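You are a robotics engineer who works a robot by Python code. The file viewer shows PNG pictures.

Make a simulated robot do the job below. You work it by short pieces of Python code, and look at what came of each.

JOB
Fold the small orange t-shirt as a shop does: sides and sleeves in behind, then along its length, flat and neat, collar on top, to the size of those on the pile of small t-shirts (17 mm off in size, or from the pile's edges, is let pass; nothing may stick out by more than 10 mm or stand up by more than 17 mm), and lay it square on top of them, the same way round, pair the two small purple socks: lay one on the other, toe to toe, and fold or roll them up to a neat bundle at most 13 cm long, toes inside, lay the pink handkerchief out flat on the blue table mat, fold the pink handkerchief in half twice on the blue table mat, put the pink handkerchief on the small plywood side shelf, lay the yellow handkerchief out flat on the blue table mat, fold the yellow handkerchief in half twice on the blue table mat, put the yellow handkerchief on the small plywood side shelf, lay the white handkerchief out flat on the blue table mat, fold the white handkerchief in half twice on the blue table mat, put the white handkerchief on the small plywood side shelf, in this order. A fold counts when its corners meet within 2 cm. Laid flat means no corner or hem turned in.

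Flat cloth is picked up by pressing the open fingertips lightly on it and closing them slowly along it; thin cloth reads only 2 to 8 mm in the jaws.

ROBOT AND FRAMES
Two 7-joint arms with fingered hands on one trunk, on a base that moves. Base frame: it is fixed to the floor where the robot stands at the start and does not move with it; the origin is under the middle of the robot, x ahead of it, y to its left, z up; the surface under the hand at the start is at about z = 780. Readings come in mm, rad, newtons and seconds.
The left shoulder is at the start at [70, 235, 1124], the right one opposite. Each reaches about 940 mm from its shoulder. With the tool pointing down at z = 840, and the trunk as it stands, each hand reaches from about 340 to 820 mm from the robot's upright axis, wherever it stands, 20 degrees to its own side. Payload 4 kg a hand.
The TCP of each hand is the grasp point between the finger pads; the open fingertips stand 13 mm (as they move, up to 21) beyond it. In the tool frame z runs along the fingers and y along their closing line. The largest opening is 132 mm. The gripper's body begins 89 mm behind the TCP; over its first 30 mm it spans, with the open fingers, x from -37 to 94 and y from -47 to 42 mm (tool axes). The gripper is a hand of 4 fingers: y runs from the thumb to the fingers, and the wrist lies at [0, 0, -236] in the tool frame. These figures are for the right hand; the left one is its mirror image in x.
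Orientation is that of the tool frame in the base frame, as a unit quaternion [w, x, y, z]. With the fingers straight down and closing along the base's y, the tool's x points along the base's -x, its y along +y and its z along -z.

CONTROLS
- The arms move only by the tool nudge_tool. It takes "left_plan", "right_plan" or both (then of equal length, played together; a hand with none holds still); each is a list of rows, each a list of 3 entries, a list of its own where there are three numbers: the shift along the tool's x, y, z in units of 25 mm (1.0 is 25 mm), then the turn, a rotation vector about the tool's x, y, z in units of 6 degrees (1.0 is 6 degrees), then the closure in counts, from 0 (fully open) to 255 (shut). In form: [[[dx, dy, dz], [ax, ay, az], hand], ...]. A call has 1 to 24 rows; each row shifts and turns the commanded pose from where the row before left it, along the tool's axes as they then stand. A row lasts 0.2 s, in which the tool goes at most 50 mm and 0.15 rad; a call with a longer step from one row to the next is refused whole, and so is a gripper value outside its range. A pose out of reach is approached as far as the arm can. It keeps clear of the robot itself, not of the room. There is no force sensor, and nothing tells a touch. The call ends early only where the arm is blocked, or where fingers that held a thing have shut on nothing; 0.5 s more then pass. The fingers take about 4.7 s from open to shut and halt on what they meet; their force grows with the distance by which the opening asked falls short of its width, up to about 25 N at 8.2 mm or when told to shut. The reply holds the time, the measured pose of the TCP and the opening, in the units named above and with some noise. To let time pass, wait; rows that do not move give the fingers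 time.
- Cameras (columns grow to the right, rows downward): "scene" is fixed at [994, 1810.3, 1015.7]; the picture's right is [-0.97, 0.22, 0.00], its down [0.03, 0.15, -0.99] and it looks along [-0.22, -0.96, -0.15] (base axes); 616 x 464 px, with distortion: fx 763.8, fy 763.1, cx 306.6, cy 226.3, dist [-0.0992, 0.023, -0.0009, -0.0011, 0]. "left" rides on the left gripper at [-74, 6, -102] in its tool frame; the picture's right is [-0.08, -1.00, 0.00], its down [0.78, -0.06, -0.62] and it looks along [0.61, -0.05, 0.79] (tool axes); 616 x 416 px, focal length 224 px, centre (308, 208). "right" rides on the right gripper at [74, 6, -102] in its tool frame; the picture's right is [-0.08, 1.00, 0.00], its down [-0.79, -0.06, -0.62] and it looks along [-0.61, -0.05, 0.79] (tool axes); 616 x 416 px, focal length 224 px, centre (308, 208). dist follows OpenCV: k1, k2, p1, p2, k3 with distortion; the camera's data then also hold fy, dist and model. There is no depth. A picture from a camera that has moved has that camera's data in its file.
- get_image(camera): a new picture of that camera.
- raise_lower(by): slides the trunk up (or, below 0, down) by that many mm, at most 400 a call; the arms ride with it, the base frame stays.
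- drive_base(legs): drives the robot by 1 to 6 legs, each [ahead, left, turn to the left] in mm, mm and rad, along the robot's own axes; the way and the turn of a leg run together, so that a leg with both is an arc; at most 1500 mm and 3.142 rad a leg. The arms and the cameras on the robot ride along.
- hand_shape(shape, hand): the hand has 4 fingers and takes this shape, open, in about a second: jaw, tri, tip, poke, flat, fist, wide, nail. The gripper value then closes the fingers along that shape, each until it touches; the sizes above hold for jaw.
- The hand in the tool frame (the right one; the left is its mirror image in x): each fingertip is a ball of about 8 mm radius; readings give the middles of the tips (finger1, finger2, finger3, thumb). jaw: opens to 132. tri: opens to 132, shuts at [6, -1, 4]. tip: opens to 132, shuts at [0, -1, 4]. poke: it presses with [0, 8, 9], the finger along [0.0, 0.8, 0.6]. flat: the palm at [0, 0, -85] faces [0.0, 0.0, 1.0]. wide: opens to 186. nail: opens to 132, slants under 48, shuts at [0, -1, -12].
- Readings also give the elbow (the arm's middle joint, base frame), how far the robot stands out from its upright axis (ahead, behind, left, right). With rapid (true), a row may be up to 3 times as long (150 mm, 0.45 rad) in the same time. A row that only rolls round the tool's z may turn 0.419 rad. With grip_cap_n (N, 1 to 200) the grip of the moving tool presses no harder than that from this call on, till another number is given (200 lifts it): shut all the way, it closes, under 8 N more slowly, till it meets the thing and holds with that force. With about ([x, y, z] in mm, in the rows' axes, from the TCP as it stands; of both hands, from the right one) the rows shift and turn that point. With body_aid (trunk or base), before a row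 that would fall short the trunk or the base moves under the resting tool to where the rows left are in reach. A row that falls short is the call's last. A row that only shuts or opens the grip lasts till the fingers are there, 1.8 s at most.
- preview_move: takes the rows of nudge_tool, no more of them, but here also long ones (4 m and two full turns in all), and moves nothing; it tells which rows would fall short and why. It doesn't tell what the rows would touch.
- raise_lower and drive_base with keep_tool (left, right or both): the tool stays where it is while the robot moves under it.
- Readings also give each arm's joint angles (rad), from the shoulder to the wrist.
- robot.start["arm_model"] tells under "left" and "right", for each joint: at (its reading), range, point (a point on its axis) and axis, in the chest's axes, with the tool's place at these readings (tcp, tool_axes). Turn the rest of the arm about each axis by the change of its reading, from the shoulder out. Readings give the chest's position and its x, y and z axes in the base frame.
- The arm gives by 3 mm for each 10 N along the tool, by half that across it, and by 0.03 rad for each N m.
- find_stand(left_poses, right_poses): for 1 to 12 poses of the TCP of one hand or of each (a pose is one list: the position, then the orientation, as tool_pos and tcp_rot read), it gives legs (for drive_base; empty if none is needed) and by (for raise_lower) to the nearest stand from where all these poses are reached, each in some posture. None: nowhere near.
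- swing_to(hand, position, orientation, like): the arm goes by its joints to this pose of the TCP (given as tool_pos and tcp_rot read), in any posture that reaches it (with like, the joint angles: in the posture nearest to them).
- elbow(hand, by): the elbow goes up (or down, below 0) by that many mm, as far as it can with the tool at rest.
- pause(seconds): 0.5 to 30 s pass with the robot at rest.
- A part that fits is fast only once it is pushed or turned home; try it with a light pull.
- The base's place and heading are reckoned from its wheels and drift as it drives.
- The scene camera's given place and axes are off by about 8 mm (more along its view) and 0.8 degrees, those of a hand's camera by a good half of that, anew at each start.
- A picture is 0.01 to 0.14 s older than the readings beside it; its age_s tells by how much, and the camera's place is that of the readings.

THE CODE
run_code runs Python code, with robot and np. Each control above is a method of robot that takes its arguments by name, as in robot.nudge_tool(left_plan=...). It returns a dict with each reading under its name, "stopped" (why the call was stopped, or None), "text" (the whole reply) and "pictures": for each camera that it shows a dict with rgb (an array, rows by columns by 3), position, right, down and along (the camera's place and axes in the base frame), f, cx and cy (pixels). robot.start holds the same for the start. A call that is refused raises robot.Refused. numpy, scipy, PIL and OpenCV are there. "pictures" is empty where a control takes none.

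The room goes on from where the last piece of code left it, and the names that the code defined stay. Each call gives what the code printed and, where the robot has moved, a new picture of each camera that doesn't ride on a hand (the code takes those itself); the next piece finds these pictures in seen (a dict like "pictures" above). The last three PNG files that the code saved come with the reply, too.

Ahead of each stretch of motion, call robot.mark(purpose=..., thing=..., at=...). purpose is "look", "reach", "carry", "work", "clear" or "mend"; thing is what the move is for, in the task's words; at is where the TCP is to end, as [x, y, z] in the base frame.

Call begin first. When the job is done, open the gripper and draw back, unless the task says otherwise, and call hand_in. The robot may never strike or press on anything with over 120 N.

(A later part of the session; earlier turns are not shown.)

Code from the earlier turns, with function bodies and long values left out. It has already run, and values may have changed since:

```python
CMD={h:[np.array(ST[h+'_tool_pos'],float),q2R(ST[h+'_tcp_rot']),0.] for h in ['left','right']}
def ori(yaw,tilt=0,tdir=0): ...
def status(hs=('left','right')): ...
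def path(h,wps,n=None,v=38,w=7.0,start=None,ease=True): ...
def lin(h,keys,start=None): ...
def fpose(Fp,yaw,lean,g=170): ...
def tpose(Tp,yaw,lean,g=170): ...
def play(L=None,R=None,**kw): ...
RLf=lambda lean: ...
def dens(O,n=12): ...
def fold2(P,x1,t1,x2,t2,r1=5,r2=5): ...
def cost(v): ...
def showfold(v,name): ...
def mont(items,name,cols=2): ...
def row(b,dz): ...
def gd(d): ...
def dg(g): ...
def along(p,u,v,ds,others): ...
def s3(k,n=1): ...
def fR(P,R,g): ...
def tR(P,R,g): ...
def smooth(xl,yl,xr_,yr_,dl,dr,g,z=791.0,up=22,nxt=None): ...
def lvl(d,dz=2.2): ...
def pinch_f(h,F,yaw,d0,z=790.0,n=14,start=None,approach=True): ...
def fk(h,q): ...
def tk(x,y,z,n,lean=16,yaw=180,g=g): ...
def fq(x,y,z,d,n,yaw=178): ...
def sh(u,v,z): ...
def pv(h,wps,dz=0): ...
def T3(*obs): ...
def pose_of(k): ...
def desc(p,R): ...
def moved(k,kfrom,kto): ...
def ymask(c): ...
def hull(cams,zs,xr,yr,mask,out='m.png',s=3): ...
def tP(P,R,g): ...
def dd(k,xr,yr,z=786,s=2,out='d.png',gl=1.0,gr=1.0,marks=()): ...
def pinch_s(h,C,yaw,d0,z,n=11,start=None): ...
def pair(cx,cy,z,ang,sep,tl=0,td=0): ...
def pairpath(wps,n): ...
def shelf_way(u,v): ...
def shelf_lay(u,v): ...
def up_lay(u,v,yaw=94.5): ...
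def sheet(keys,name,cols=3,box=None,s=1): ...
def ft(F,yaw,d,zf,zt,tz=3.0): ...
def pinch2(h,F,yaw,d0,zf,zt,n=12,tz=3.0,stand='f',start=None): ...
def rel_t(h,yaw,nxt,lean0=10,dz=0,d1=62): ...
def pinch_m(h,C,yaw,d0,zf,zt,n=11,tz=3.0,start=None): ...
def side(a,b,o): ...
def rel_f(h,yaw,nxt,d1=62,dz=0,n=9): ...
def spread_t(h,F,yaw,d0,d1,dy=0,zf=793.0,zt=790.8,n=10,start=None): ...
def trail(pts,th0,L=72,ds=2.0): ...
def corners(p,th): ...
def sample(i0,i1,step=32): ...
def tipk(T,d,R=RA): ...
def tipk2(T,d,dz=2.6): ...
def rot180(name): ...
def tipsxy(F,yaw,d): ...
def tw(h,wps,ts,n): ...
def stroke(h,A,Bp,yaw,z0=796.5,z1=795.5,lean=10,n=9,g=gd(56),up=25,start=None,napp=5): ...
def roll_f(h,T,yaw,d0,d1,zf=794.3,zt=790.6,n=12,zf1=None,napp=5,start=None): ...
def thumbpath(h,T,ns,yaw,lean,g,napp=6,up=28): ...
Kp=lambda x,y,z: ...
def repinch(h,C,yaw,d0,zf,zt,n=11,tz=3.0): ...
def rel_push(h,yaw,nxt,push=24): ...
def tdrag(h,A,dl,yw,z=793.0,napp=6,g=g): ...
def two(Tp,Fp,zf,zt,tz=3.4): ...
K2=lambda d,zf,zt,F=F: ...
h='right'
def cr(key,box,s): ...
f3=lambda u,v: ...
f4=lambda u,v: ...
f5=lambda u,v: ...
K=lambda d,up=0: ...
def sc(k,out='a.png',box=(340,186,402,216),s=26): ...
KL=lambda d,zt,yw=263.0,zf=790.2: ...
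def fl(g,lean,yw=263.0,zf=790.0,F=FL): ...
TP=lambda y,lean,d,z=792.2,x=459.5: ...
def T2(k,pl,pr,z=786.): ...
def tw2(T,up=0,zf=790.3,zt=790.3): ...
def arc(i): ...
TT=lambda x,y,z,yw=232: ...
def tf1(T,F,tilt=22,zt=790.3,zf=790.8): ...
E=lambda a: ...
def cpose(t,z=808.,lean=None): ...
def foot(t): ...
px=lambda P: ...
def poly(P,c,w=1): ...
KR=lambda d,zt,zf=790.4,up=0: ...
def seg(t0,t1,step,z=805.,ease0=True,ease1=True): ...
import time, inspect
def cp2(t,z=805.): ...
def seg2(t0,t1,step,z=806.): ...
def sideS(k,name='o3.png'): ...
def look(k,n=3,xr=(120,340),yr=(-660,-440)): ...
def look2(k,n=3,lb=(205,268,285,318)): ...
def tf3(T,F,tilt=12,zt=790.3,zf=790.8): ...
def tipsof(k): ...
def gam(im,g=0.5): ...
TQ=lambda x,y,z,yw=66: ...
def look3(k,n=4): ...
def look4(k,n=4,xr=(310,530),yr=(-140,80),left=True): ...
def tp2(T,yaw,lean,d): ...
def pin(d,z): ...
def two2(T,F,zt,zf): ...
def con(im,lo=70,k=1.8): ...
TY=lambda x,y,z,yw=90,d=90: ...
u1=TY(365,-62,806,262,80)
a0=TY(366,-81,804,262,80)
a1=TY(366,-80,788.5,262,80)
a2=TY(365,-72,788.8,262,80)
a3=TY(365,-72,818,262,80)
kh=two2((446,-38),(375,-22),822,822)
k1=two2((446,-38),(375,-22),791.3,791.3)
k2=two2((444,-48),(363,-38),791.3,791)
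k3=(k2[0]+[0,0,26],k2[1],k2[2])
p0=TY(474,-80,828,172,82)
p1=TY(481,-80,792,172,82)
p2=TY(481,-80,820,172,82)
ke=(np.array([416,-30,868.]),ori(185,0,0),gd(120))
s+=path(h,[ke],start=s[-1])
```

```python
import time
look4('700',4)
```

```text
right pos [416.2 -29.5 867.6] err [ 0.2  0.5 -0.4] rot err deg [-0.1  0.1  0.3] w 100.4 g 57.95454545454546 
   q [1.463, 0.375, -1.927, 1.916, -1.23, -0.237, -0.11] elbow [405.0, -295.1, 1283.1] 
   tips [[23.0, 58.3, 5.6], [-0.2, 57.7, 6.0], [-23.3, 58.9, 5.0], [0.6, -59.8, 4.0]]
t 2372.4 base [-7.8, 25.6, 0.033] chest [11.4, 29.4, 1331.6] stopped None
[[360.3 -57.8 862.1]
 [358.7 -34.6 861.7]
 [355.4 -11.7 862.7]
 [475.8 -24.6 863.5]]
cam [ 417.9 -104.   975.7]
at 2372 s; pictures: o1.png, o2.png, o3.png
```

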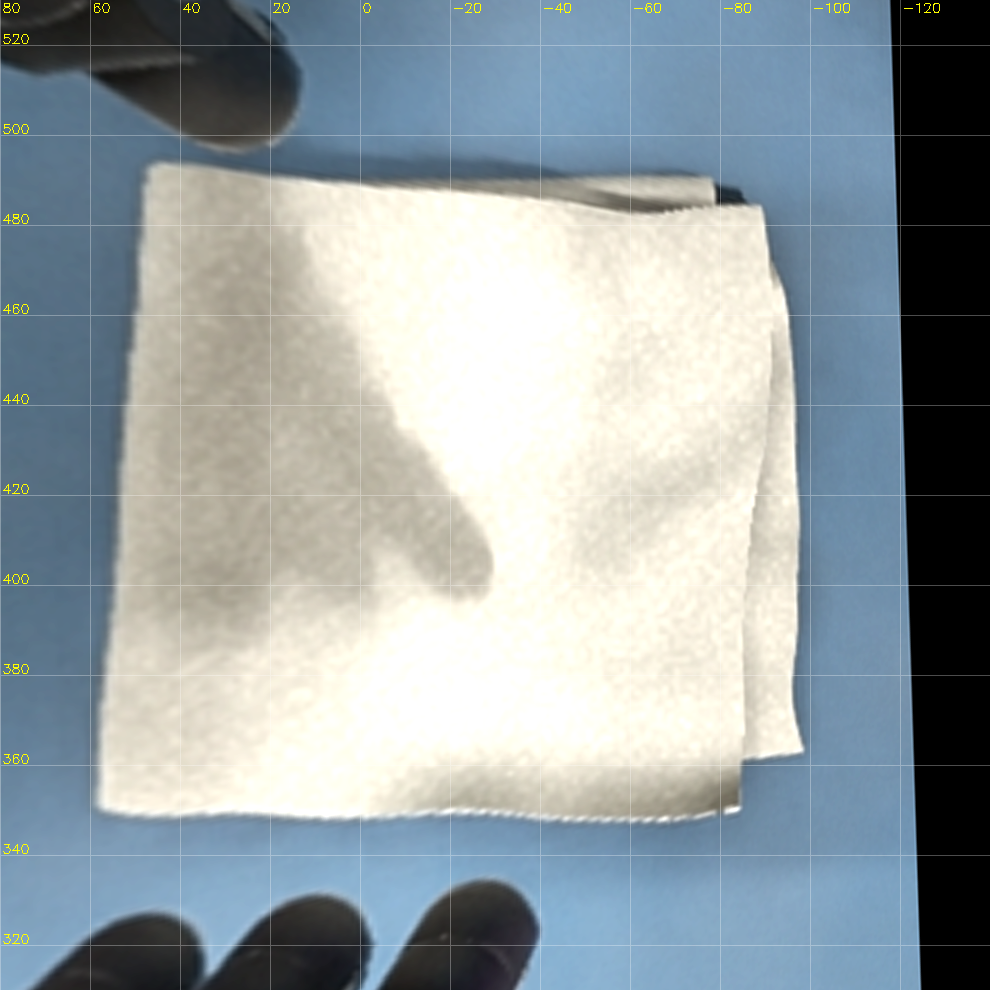

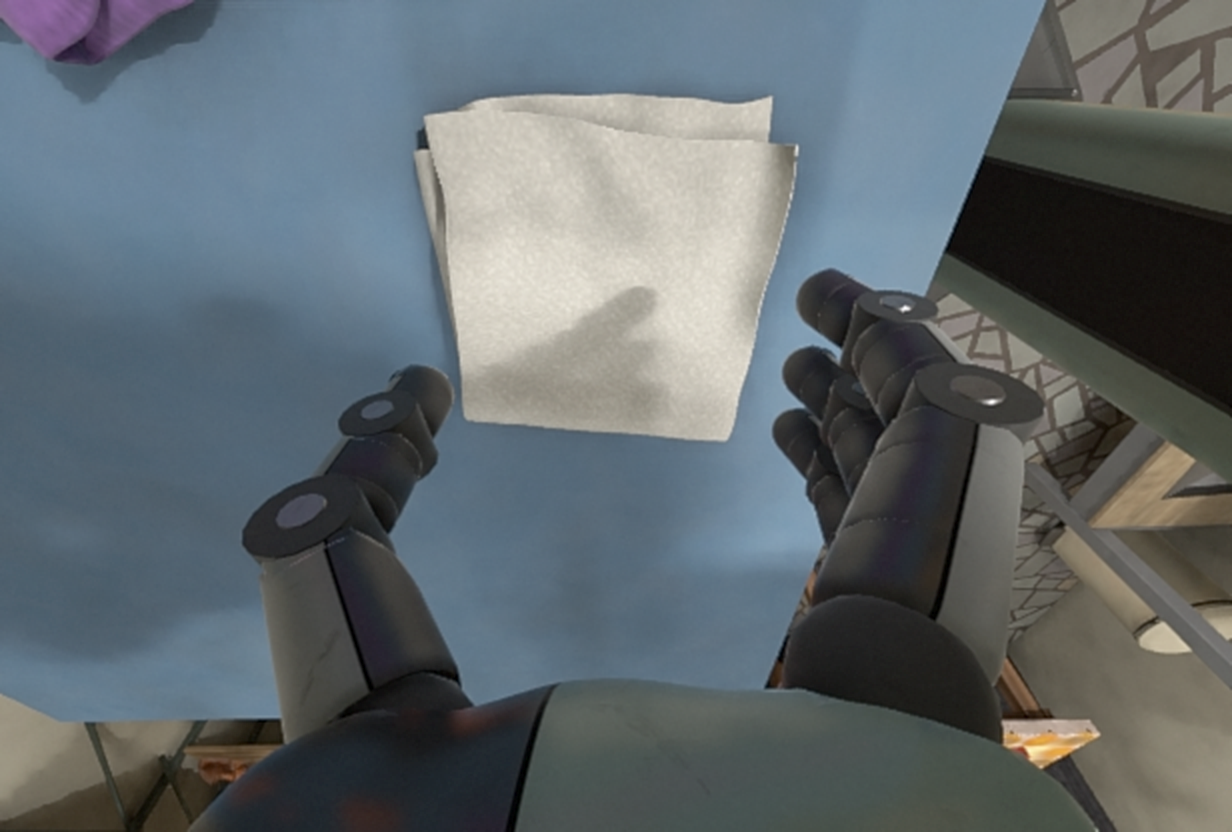

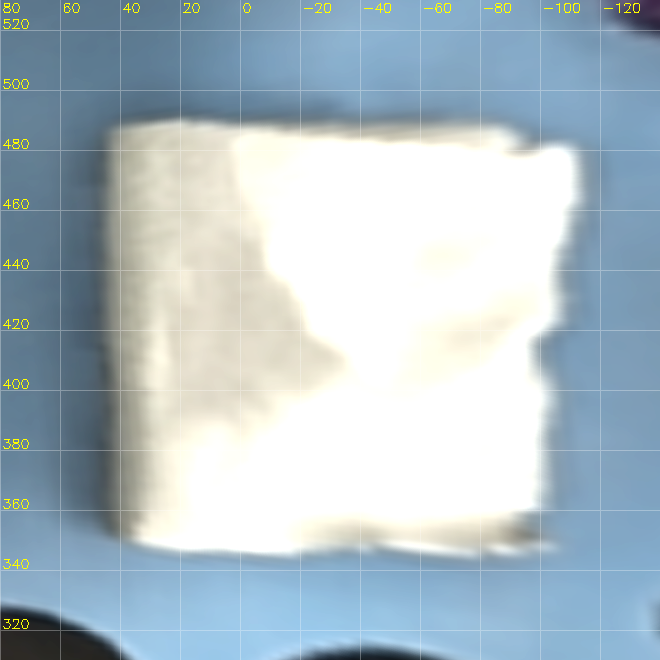

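```python
import linecache,re
ks=sorted([k for k in linecache.cache if 'code' in k and re.search(r'code(\d+)',k)],key=lambda k:int(re.search(r'code(\d+)',k).group(1)))
print(len(ks),ks[-3:])
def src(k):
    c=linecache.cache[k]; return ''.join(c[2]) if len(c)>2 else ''
hit=[k for k in ks if 'gd(36)' in src(k)]
print(hit[-6:])
i=ks.index(hit[-1]) if hit else len(ks)-25
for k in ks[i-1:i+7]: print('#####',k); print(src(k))
```

```text
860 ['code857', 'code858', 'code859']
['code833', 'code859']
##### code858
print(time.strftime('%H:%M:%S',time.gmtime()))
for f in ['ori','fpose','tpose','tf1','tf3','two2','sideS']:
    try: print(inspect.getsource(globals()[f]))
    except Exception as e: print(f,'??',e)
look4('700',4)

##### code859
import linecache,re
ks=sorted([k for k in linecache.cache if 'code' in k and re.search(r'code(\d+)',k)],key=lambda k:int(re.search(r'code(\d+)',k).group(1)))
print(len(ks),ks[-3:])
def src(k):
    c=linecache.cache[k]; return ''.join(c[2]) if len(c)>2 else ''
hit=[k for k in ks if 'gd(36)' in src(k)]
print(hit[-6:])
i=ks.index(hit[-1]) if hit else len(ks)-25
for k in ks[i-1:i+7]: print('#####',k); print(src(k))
at 2372 s; pictures: none, as the robot has not moved
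```

```python
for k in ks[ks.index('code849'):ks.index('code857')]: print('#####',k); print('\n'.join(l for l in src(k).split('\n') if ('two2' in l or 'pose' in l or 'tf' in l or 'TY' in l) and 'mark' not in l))
yw=266
ka=fpose((420,19,806),yw,-5,gd(56))
s=path(h,[ka],v=30,w=7)
robot.mark(purpose='mend',thing='white handkerchief',at=[float(v) for v in ka[0]])
play(R=s+[s[-1]]*2,quiet=True)
look4('701',3)
```

```text
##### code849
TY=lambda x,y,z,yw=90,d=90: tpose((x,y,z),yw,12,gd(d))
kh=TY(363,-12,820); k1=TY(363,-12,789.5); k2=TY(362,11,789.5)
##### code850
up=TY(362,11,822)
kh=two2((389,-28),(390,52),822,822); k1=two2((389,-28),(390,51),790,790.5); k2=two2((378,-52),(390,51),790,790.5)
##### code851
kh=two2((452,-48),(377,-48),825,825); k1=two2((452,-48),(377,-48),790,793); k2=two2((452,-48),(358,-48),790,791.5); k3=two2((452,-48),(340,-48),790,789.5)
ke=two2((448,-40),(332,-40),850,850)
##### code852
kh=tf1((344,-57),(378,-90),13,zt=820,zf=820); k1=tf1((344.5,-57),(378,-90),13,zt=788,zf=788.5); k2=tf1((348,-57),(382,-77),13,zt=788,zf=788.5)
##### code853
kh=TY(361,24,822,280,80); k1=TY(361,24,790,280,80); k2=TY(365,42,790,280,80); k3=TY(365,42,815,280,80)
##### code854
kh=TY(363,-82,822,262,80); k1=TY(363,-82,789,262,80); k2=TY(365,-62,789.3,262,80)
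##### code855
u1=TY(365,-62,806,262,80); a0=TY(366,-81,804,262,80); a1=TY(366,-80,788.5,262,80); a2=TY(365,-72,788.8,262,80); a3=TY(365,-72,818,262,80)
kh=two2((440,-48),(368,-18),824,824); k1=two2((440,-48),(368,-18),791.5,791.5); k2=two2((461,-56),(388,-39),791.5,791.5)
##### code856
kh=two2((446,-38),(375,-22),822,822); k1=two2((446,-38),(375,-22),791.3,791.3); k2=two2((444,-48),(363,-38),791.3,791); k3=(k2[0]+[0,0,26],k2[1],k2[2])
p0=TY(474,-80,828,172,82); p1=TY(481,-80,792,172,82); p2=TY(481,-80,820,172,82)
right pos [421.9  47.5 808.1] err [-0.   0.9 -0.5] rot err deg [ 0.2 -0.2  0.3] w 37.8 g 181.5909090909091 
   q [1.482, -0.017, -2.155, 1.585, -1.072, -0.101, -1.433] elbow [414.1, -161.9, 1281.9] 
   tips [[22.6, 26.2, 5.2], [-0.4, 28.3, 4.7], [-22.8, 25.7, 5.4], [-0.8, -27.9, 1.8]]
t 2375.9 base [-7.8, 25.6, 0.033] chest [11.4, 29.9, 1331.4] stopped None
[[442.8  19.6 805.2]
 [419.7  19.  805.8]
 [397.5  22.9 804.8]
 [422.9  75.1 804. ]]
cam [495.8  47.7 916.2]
at 2376 s; pictures: scene, o1.png, o2.png, o3.png
```

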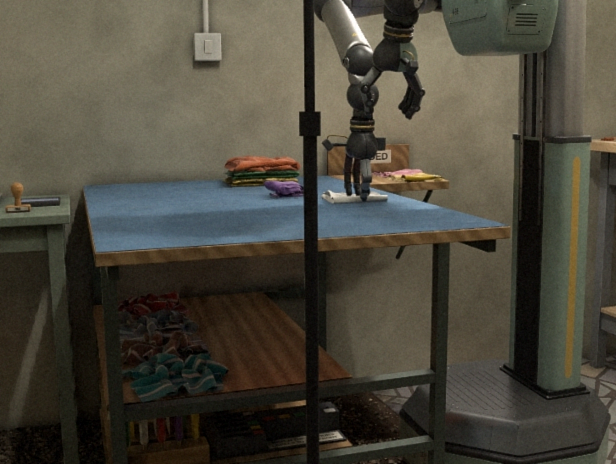

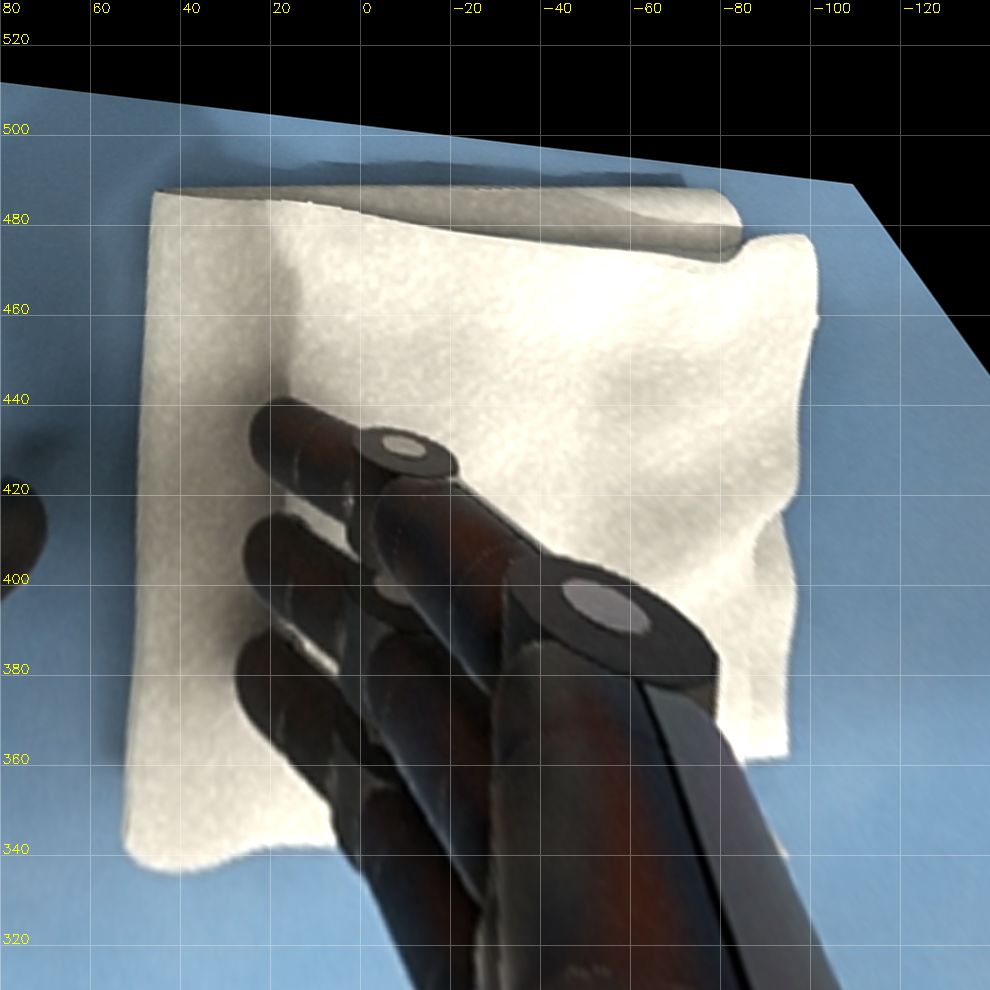

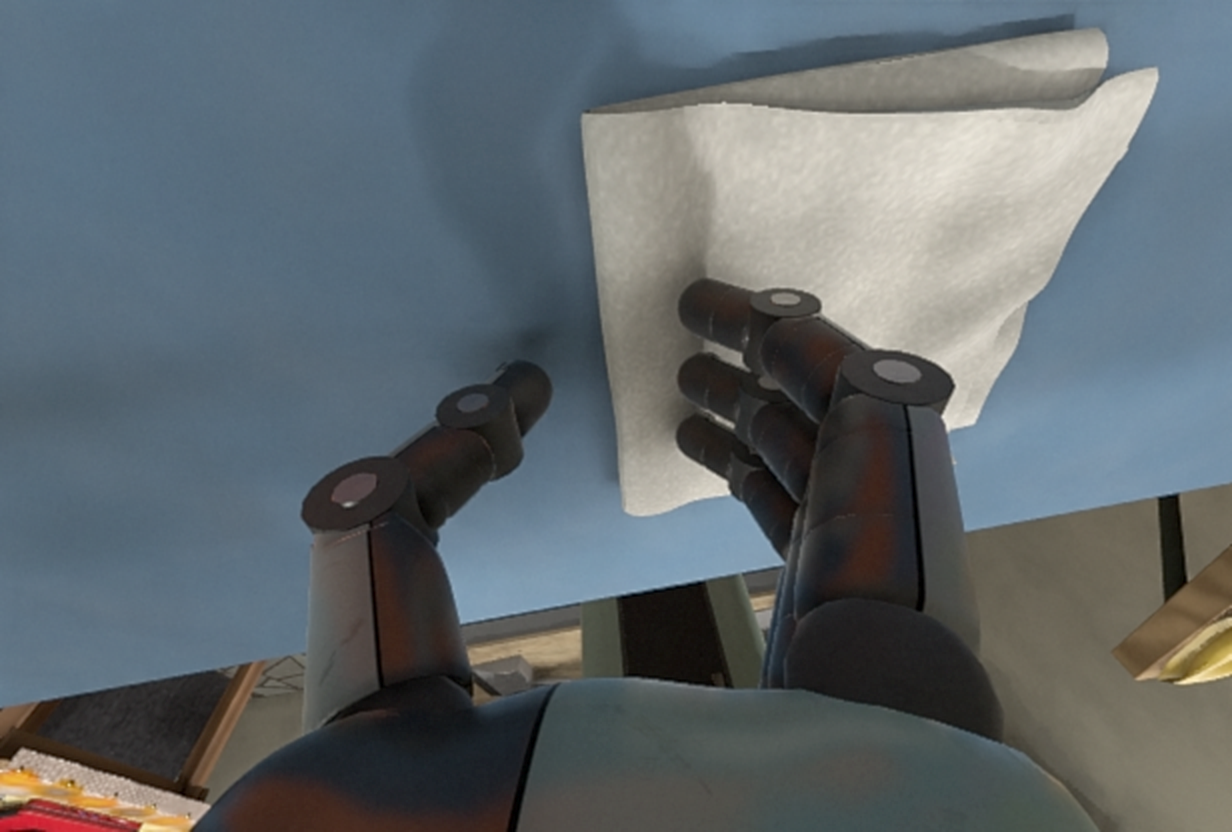

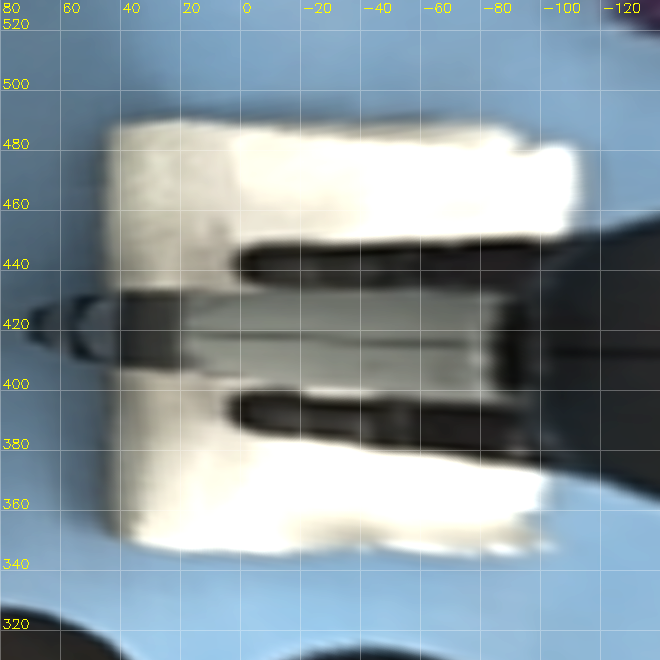

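```python
F=np.array([420,18.5,792.0])
ks_=[fpose(F,yw,-6,gd(56))+(3,),fpose(F,yw,-7,gd(48))+(3,),fpose(F,yw,-9,gd(36))+(4,),fpose(F+[0,0,1],yw,-7,gd(24))+(4,),fpose(F+[0,0,2],yw,-3,255)+(3,)]
s=lin(h,ks_); s+=[s[-1]]*3
robot.mark(purpose='mend',thing='white handkerchief',at=[float(v) for v in s[-1][0]])
play(R=s,quiet=True)
look4('702',3)
```

```text
right pos [420.9  28.  798.4] err [ 0.3  1.  -0.2] rot err deg [0.  0.  0.3] w 5.9 g 255.0 
   q [1.473, 0.056, -2.176, 1.635, -1.018, -0.143, -1.468] elbow [416.0, -188.2, 1277.8] 
   tips [[22.8, 5.3, 2.6], [-0.1, 10.9, 5.0], [-22.7, 5.4, 3.3], [0.3, -5.3, 0.0]]
t 2380.2 base [-7.7, 25.6, 0.033] chest [11.2, 29.7, 1331.5] stopped None
[[443.3  21.1 796.1]
 [420.1  16.9 794. ]
 [397.9  23.9 795.4]
 [421.5  33.3 798.1]]
cam [494.8  24.8 906.6]
at 2380 s; pictures: scene, o1.png, o2.png, o3.png
```

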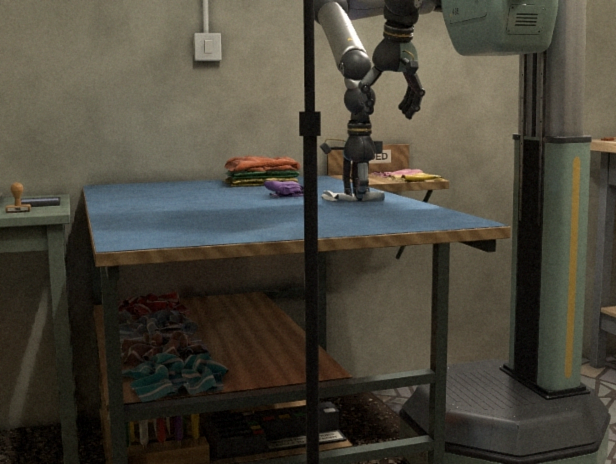

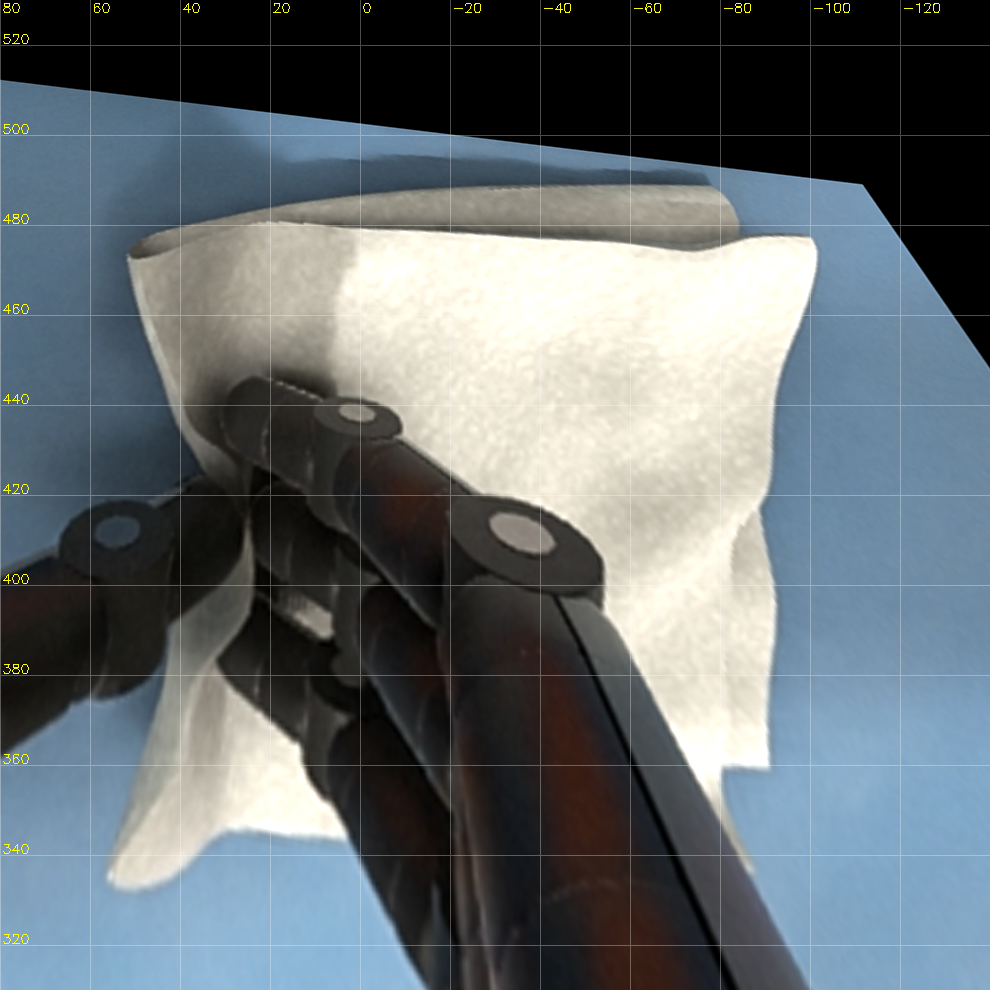

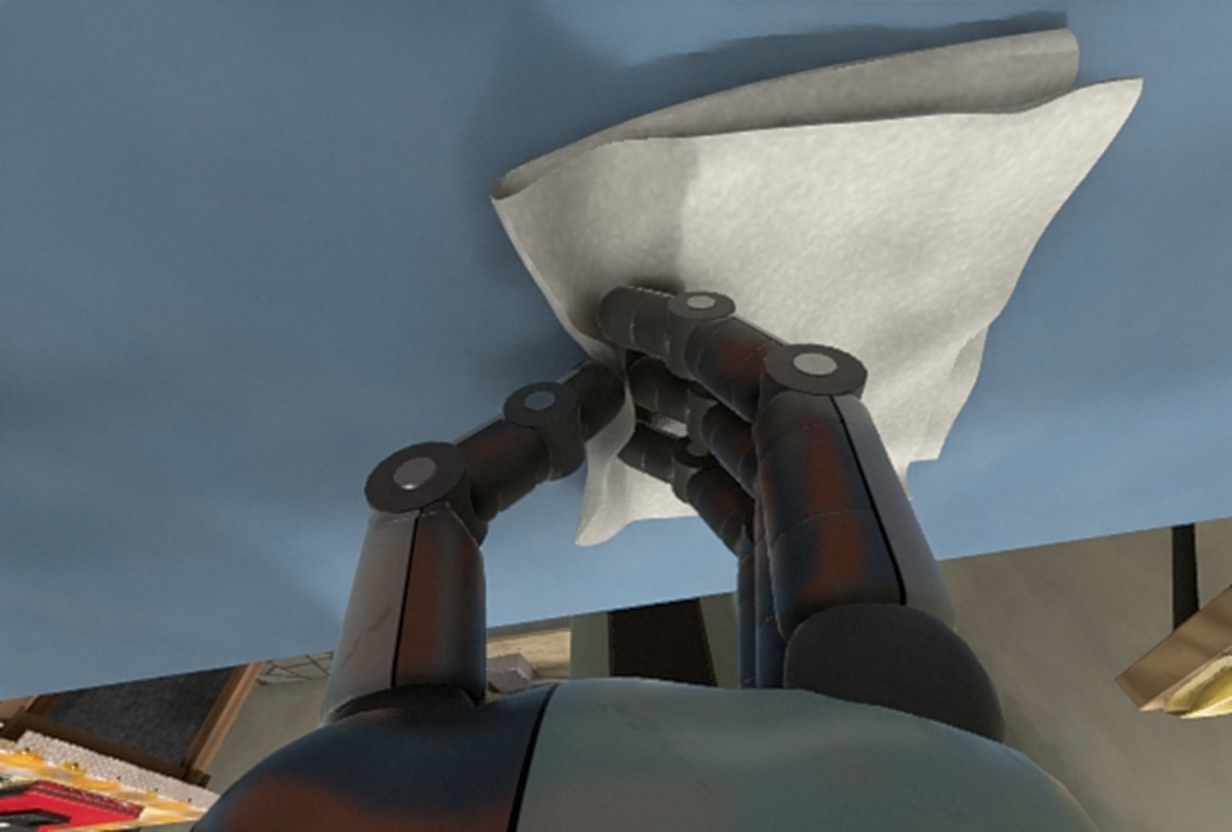

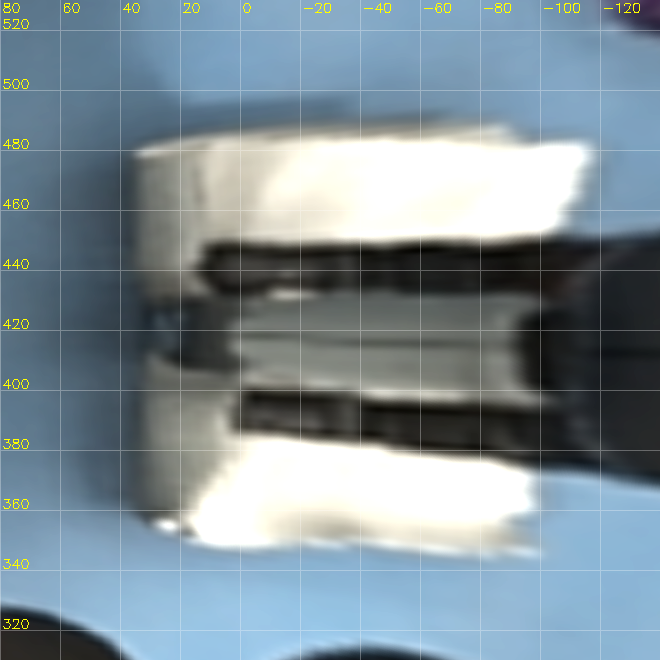

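```python
P=CMD[h][0].copy(); Rv=ori(268,0,0)
g=(np.array([421,22,938.]),Rv,255)
s=path(h,[(P+[0,-10,45],ori(267,-2,267),255),(P+[0,-18,98],Rv,255),g],n=14)
robot.mark(purpose='mend',thing='white handkerchief',at=[float(v) for v in g[0]])
play(R=s+[s[-1]]*2,quiet=True)
status(('right',)); s3('703',6)
gam(cr('R703',(160,0,480,280),4),0.8).save('o1.png'); cr('S703',(315,125,405,215),11).save('o2.png'); gam(cr('L703',(0,0,616,416),2),1.3).save('o3.png')
```

```text
right pos [421.5  22.  937.5] err [ 0.5  0.  -0.5] rot err deg [0.1 0.3 0.1] w 1.8 g 255 
   q [1.731, 0.206, -2.002, 1.941, -1.141, -0.002, -1.372] elbow [416.1, -237.9, 1373.2] 
   tips [[23.6, 2.1, 3.0], [0.3, 11.0, 5.6], [-23.3, 3.7, 3.3], [0.0, -6.2, 1.1]]
t 2383.6 base [-7.8, 25.6, 0.033] chest [11.4, 29.4, 1331.4] stopped None
at 2385 s; pictures: scene, o1.png, o2.png, o3.png
```

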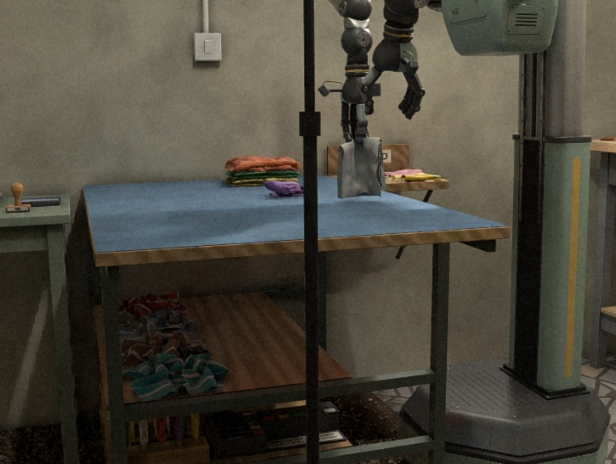

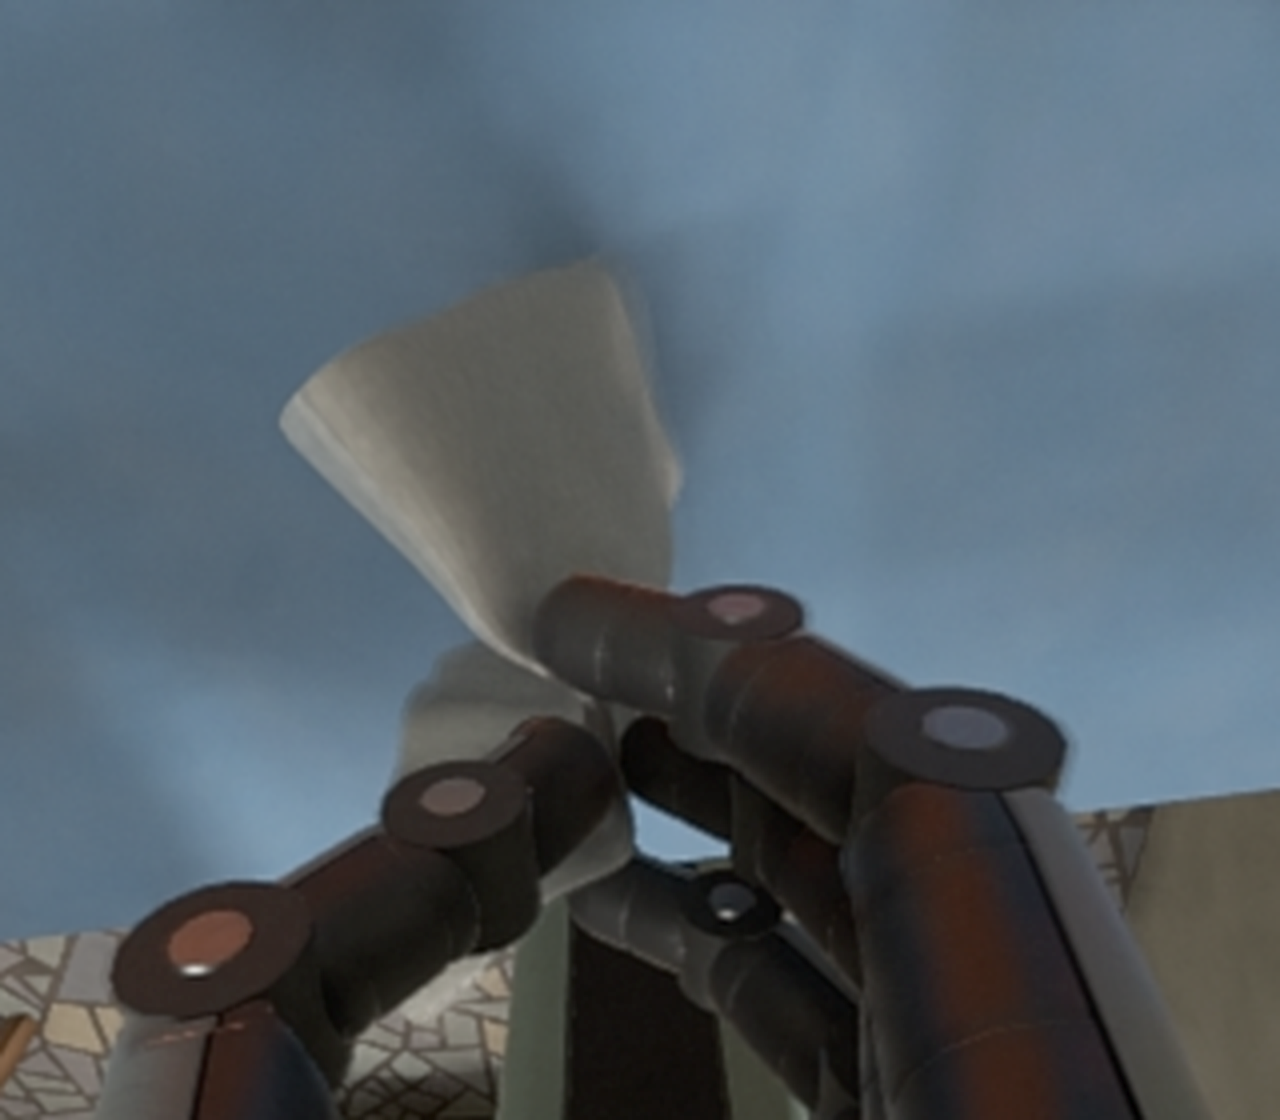

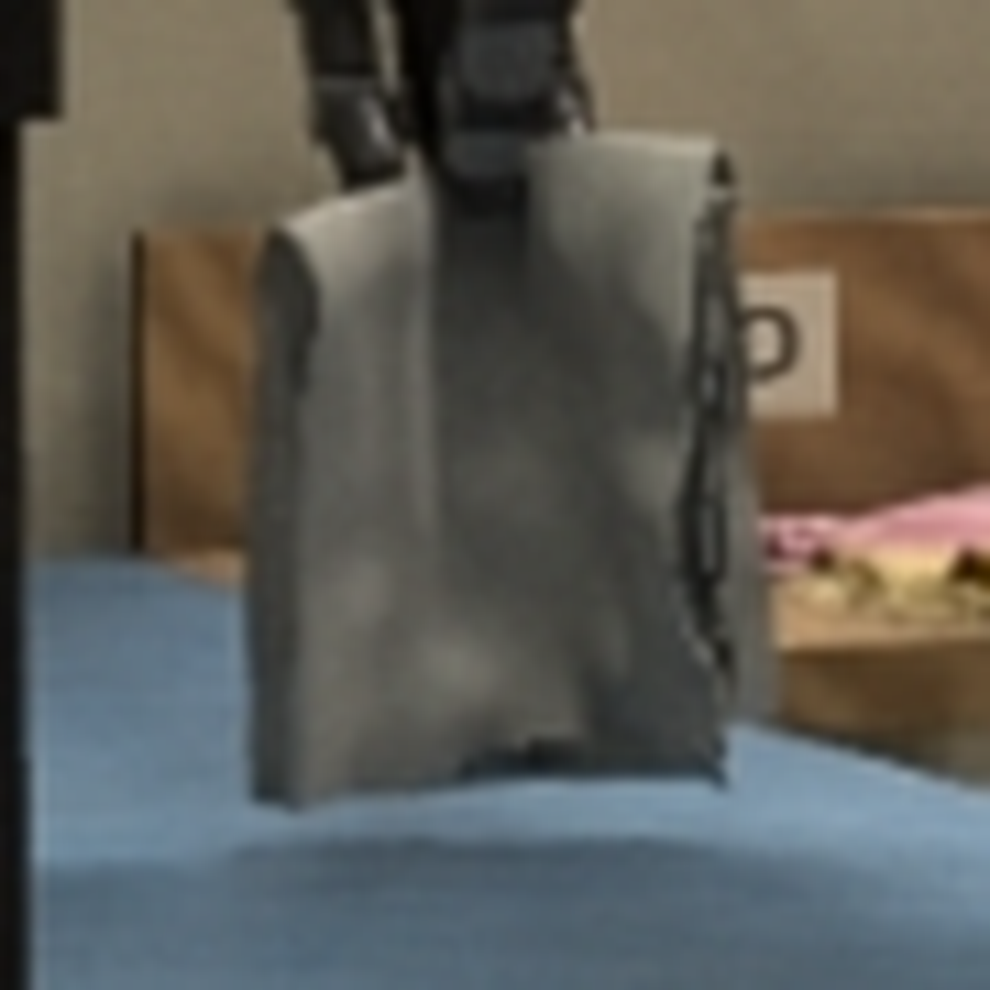

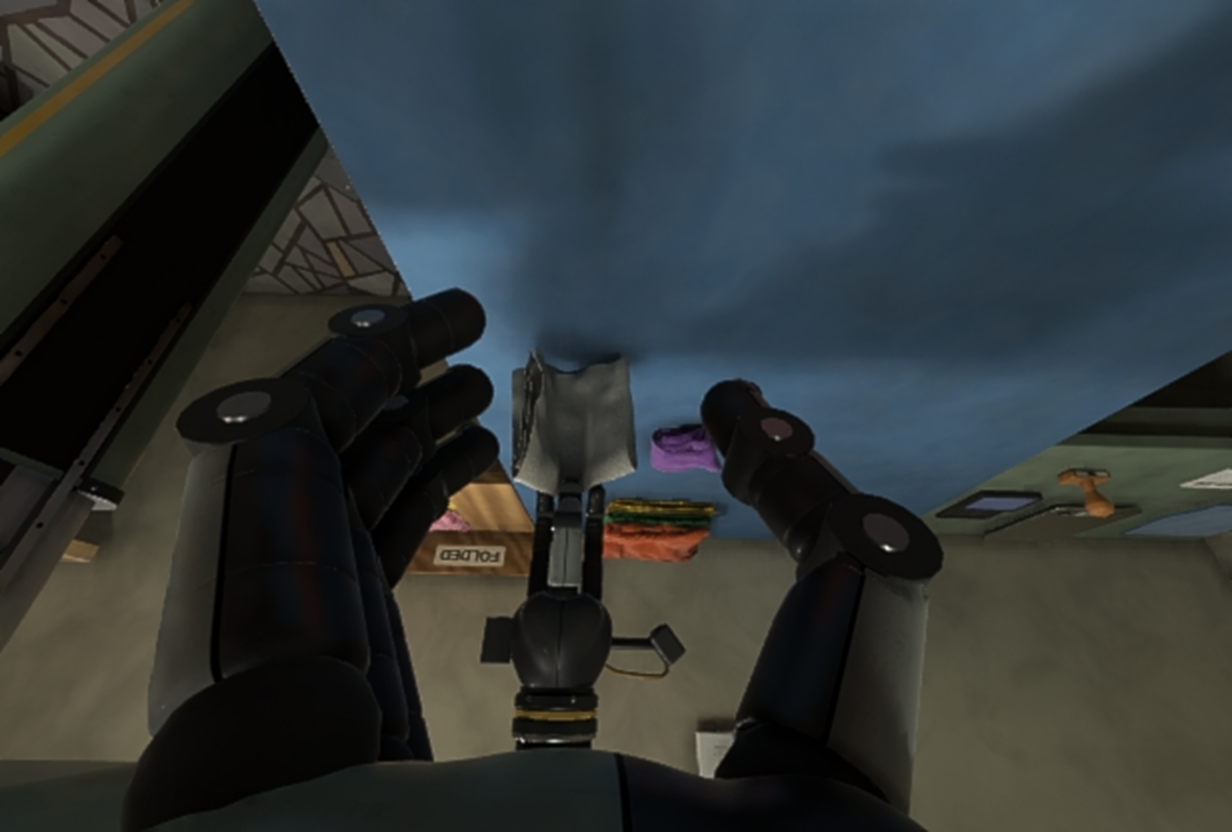

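```python
s=path(h,[(np.array([421,16,918.]),Rv,255),(np.array([420,-38,866.]),Rv,255),(np.array([419,-92,825.]),ori(268,5,88),255),(np.array([418,-127,804.]),ori(268,10,88),255)],v=20)
robot.mark(purpose='mend',thing='white handkerchief',at=[float(v) for v in s[-1][0]])
play(R=s+[s[-1]],quiet=True)
look4('704',3,xr=(310,530),yr=(-180,40))
```

```text
right pos [ 418.1 -126.8  802.9] err [ 0.1  0.2 -1.1] rot err deg [0.1 0.1 0.3] w 0.0 g 255 
   q [1.442, 0.73, -2.168, 1.934, -0.773, -0.26, -1.997] elbow [349.9, -408.9, 1278.0] 
   tips [[23.3, 0.9, 3.4], [-0.5, 12.6, 6.9], [-22.9, 1.6, 2.9], [-0.5, -5.6, 2.2]]
t 2388.2 base [-7.8, 25.6, 0.033] chest [11.2, 28.6, 1332.2] stopped None
[[ 441.4 -127.8  799.3]
 [ 417.2 -138.   793.9]
 [ 395.2 -127.2  799.8]
 [ 417.8 -120.9  801.7]]
cam [ 491.5 -152.   908.4]
at 2388 s; pictures: scene, o1.png, o2.png, o3.png
```

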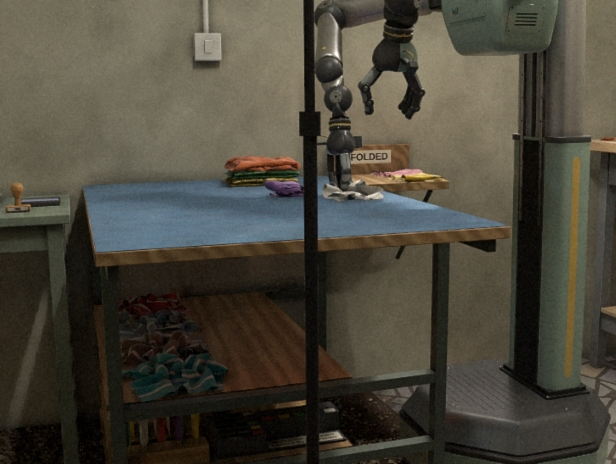

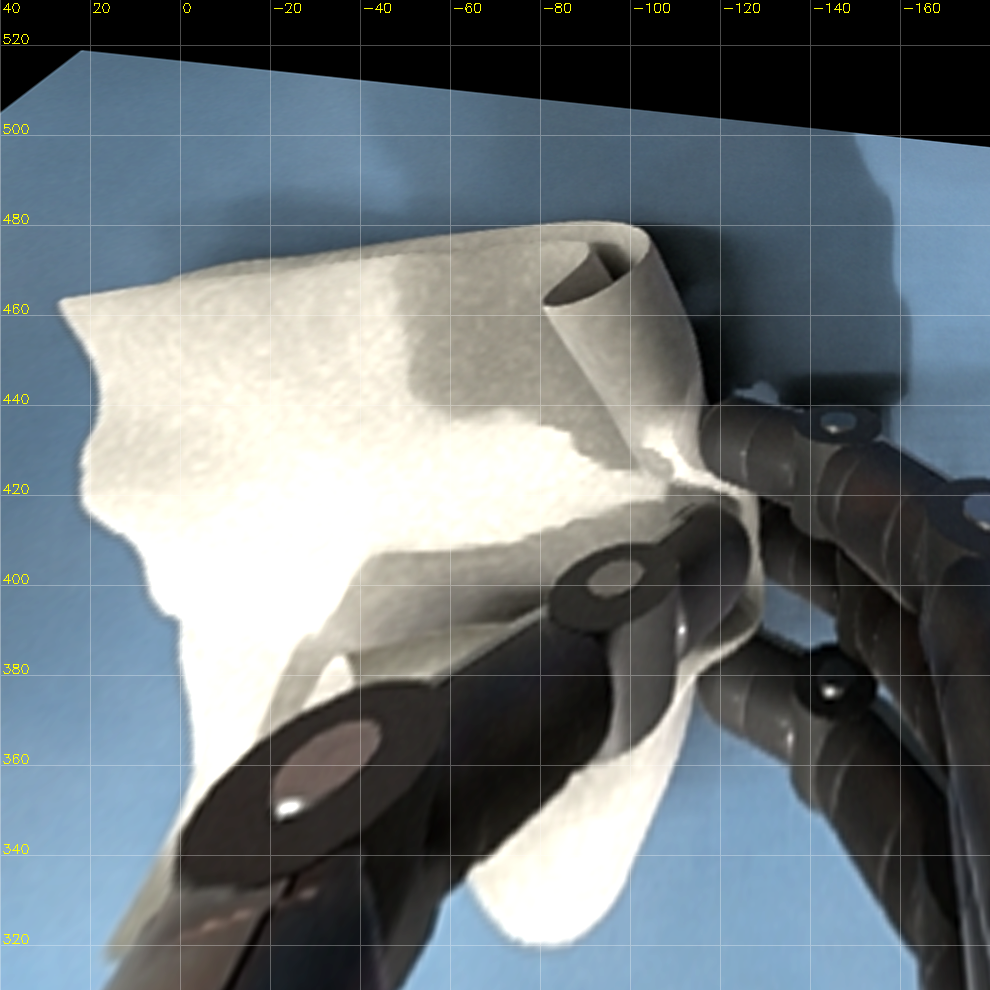

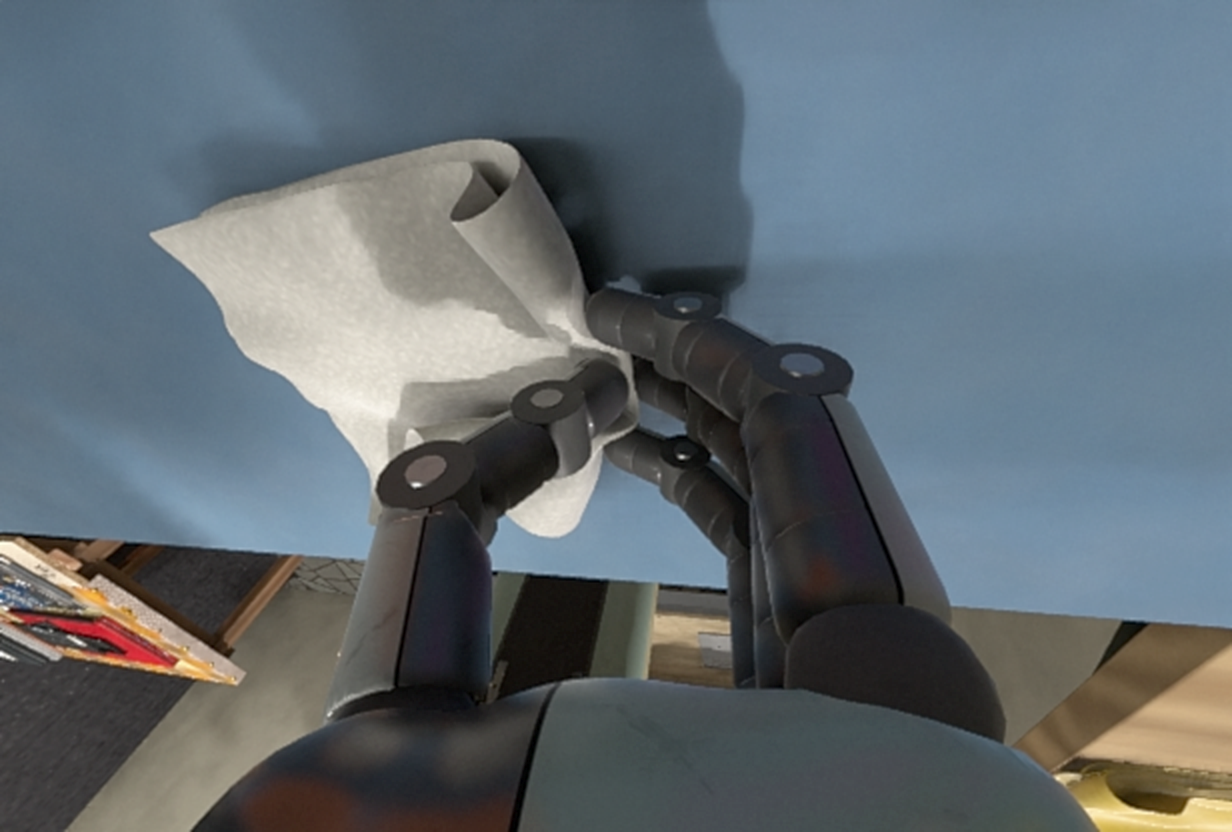

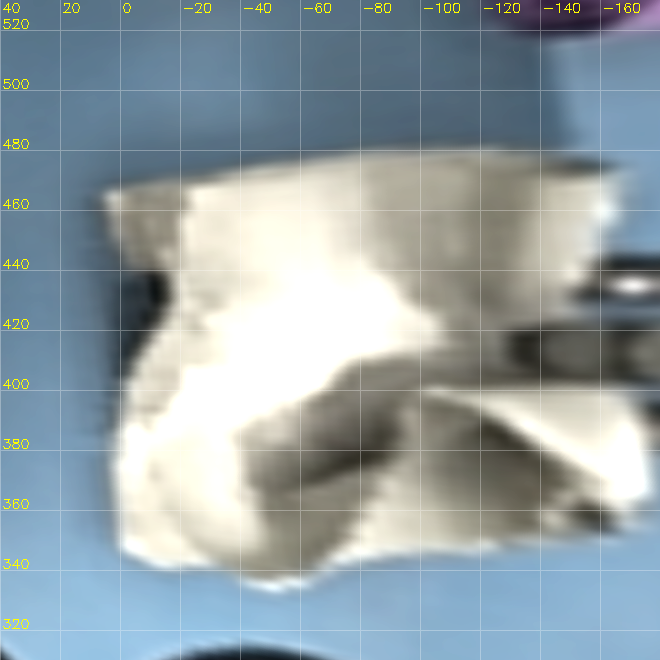

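```python
T=np.array([418,-121.,800.])
k1=tpose(T+[0,-2,-1],268,3,gd(40)); k2=tpose(T+[0,-6,-3],268,5,gd(66)); k3=tpose(T+[0,-22,-5],268,8,gd(70)); k4=tpose(T+[0,-24,70],268,6,gd(90))
s=lin(h,[k1+(4,),k2+(4,),k3+(4,),k4+(5,)])
robot.mark(purpose='clear',thing='white handkerchief',at=[float(v) for v in s[-1][0]])
play(R=s+[s[-1]],quiet=True)
look4('705',3,xr=(310,530),yr=(-180,40))
```

```text
right pos [ 416.3 -189.5  877.6] err [-0.1  0.5 -1. ] rot err deg [ 0.3 -0.1  0.1] w 71.8 g 115.90909090909092 
   q [1.621, 0.714, -2.129, 2.079, -1.18, -0.246, -1.751] elbow [358.9, -404.0, 1328.0] 
   tips [[22.1, 43.4, 5.5], [-0.3, 43.7, 5.6], [-23.3, 43.8, 5.0], [-0.1, -45.1, 3.7]]
t 2393.2 base [-7.8, 25.6, 0.033] chest [11.0, 28.4, 1331.5] stopped None
[[ 436.9 -234.   876.5]
 [ 414.5 -233.5  876.4]
 [ 391.5 -232.8  877. ]
 [ 417.7 -145.   869.4]]
cam [ 490.2 -185.3  985.7]
at 2393 s; pictures: scene, o1.png, o2.png, o3.png
```

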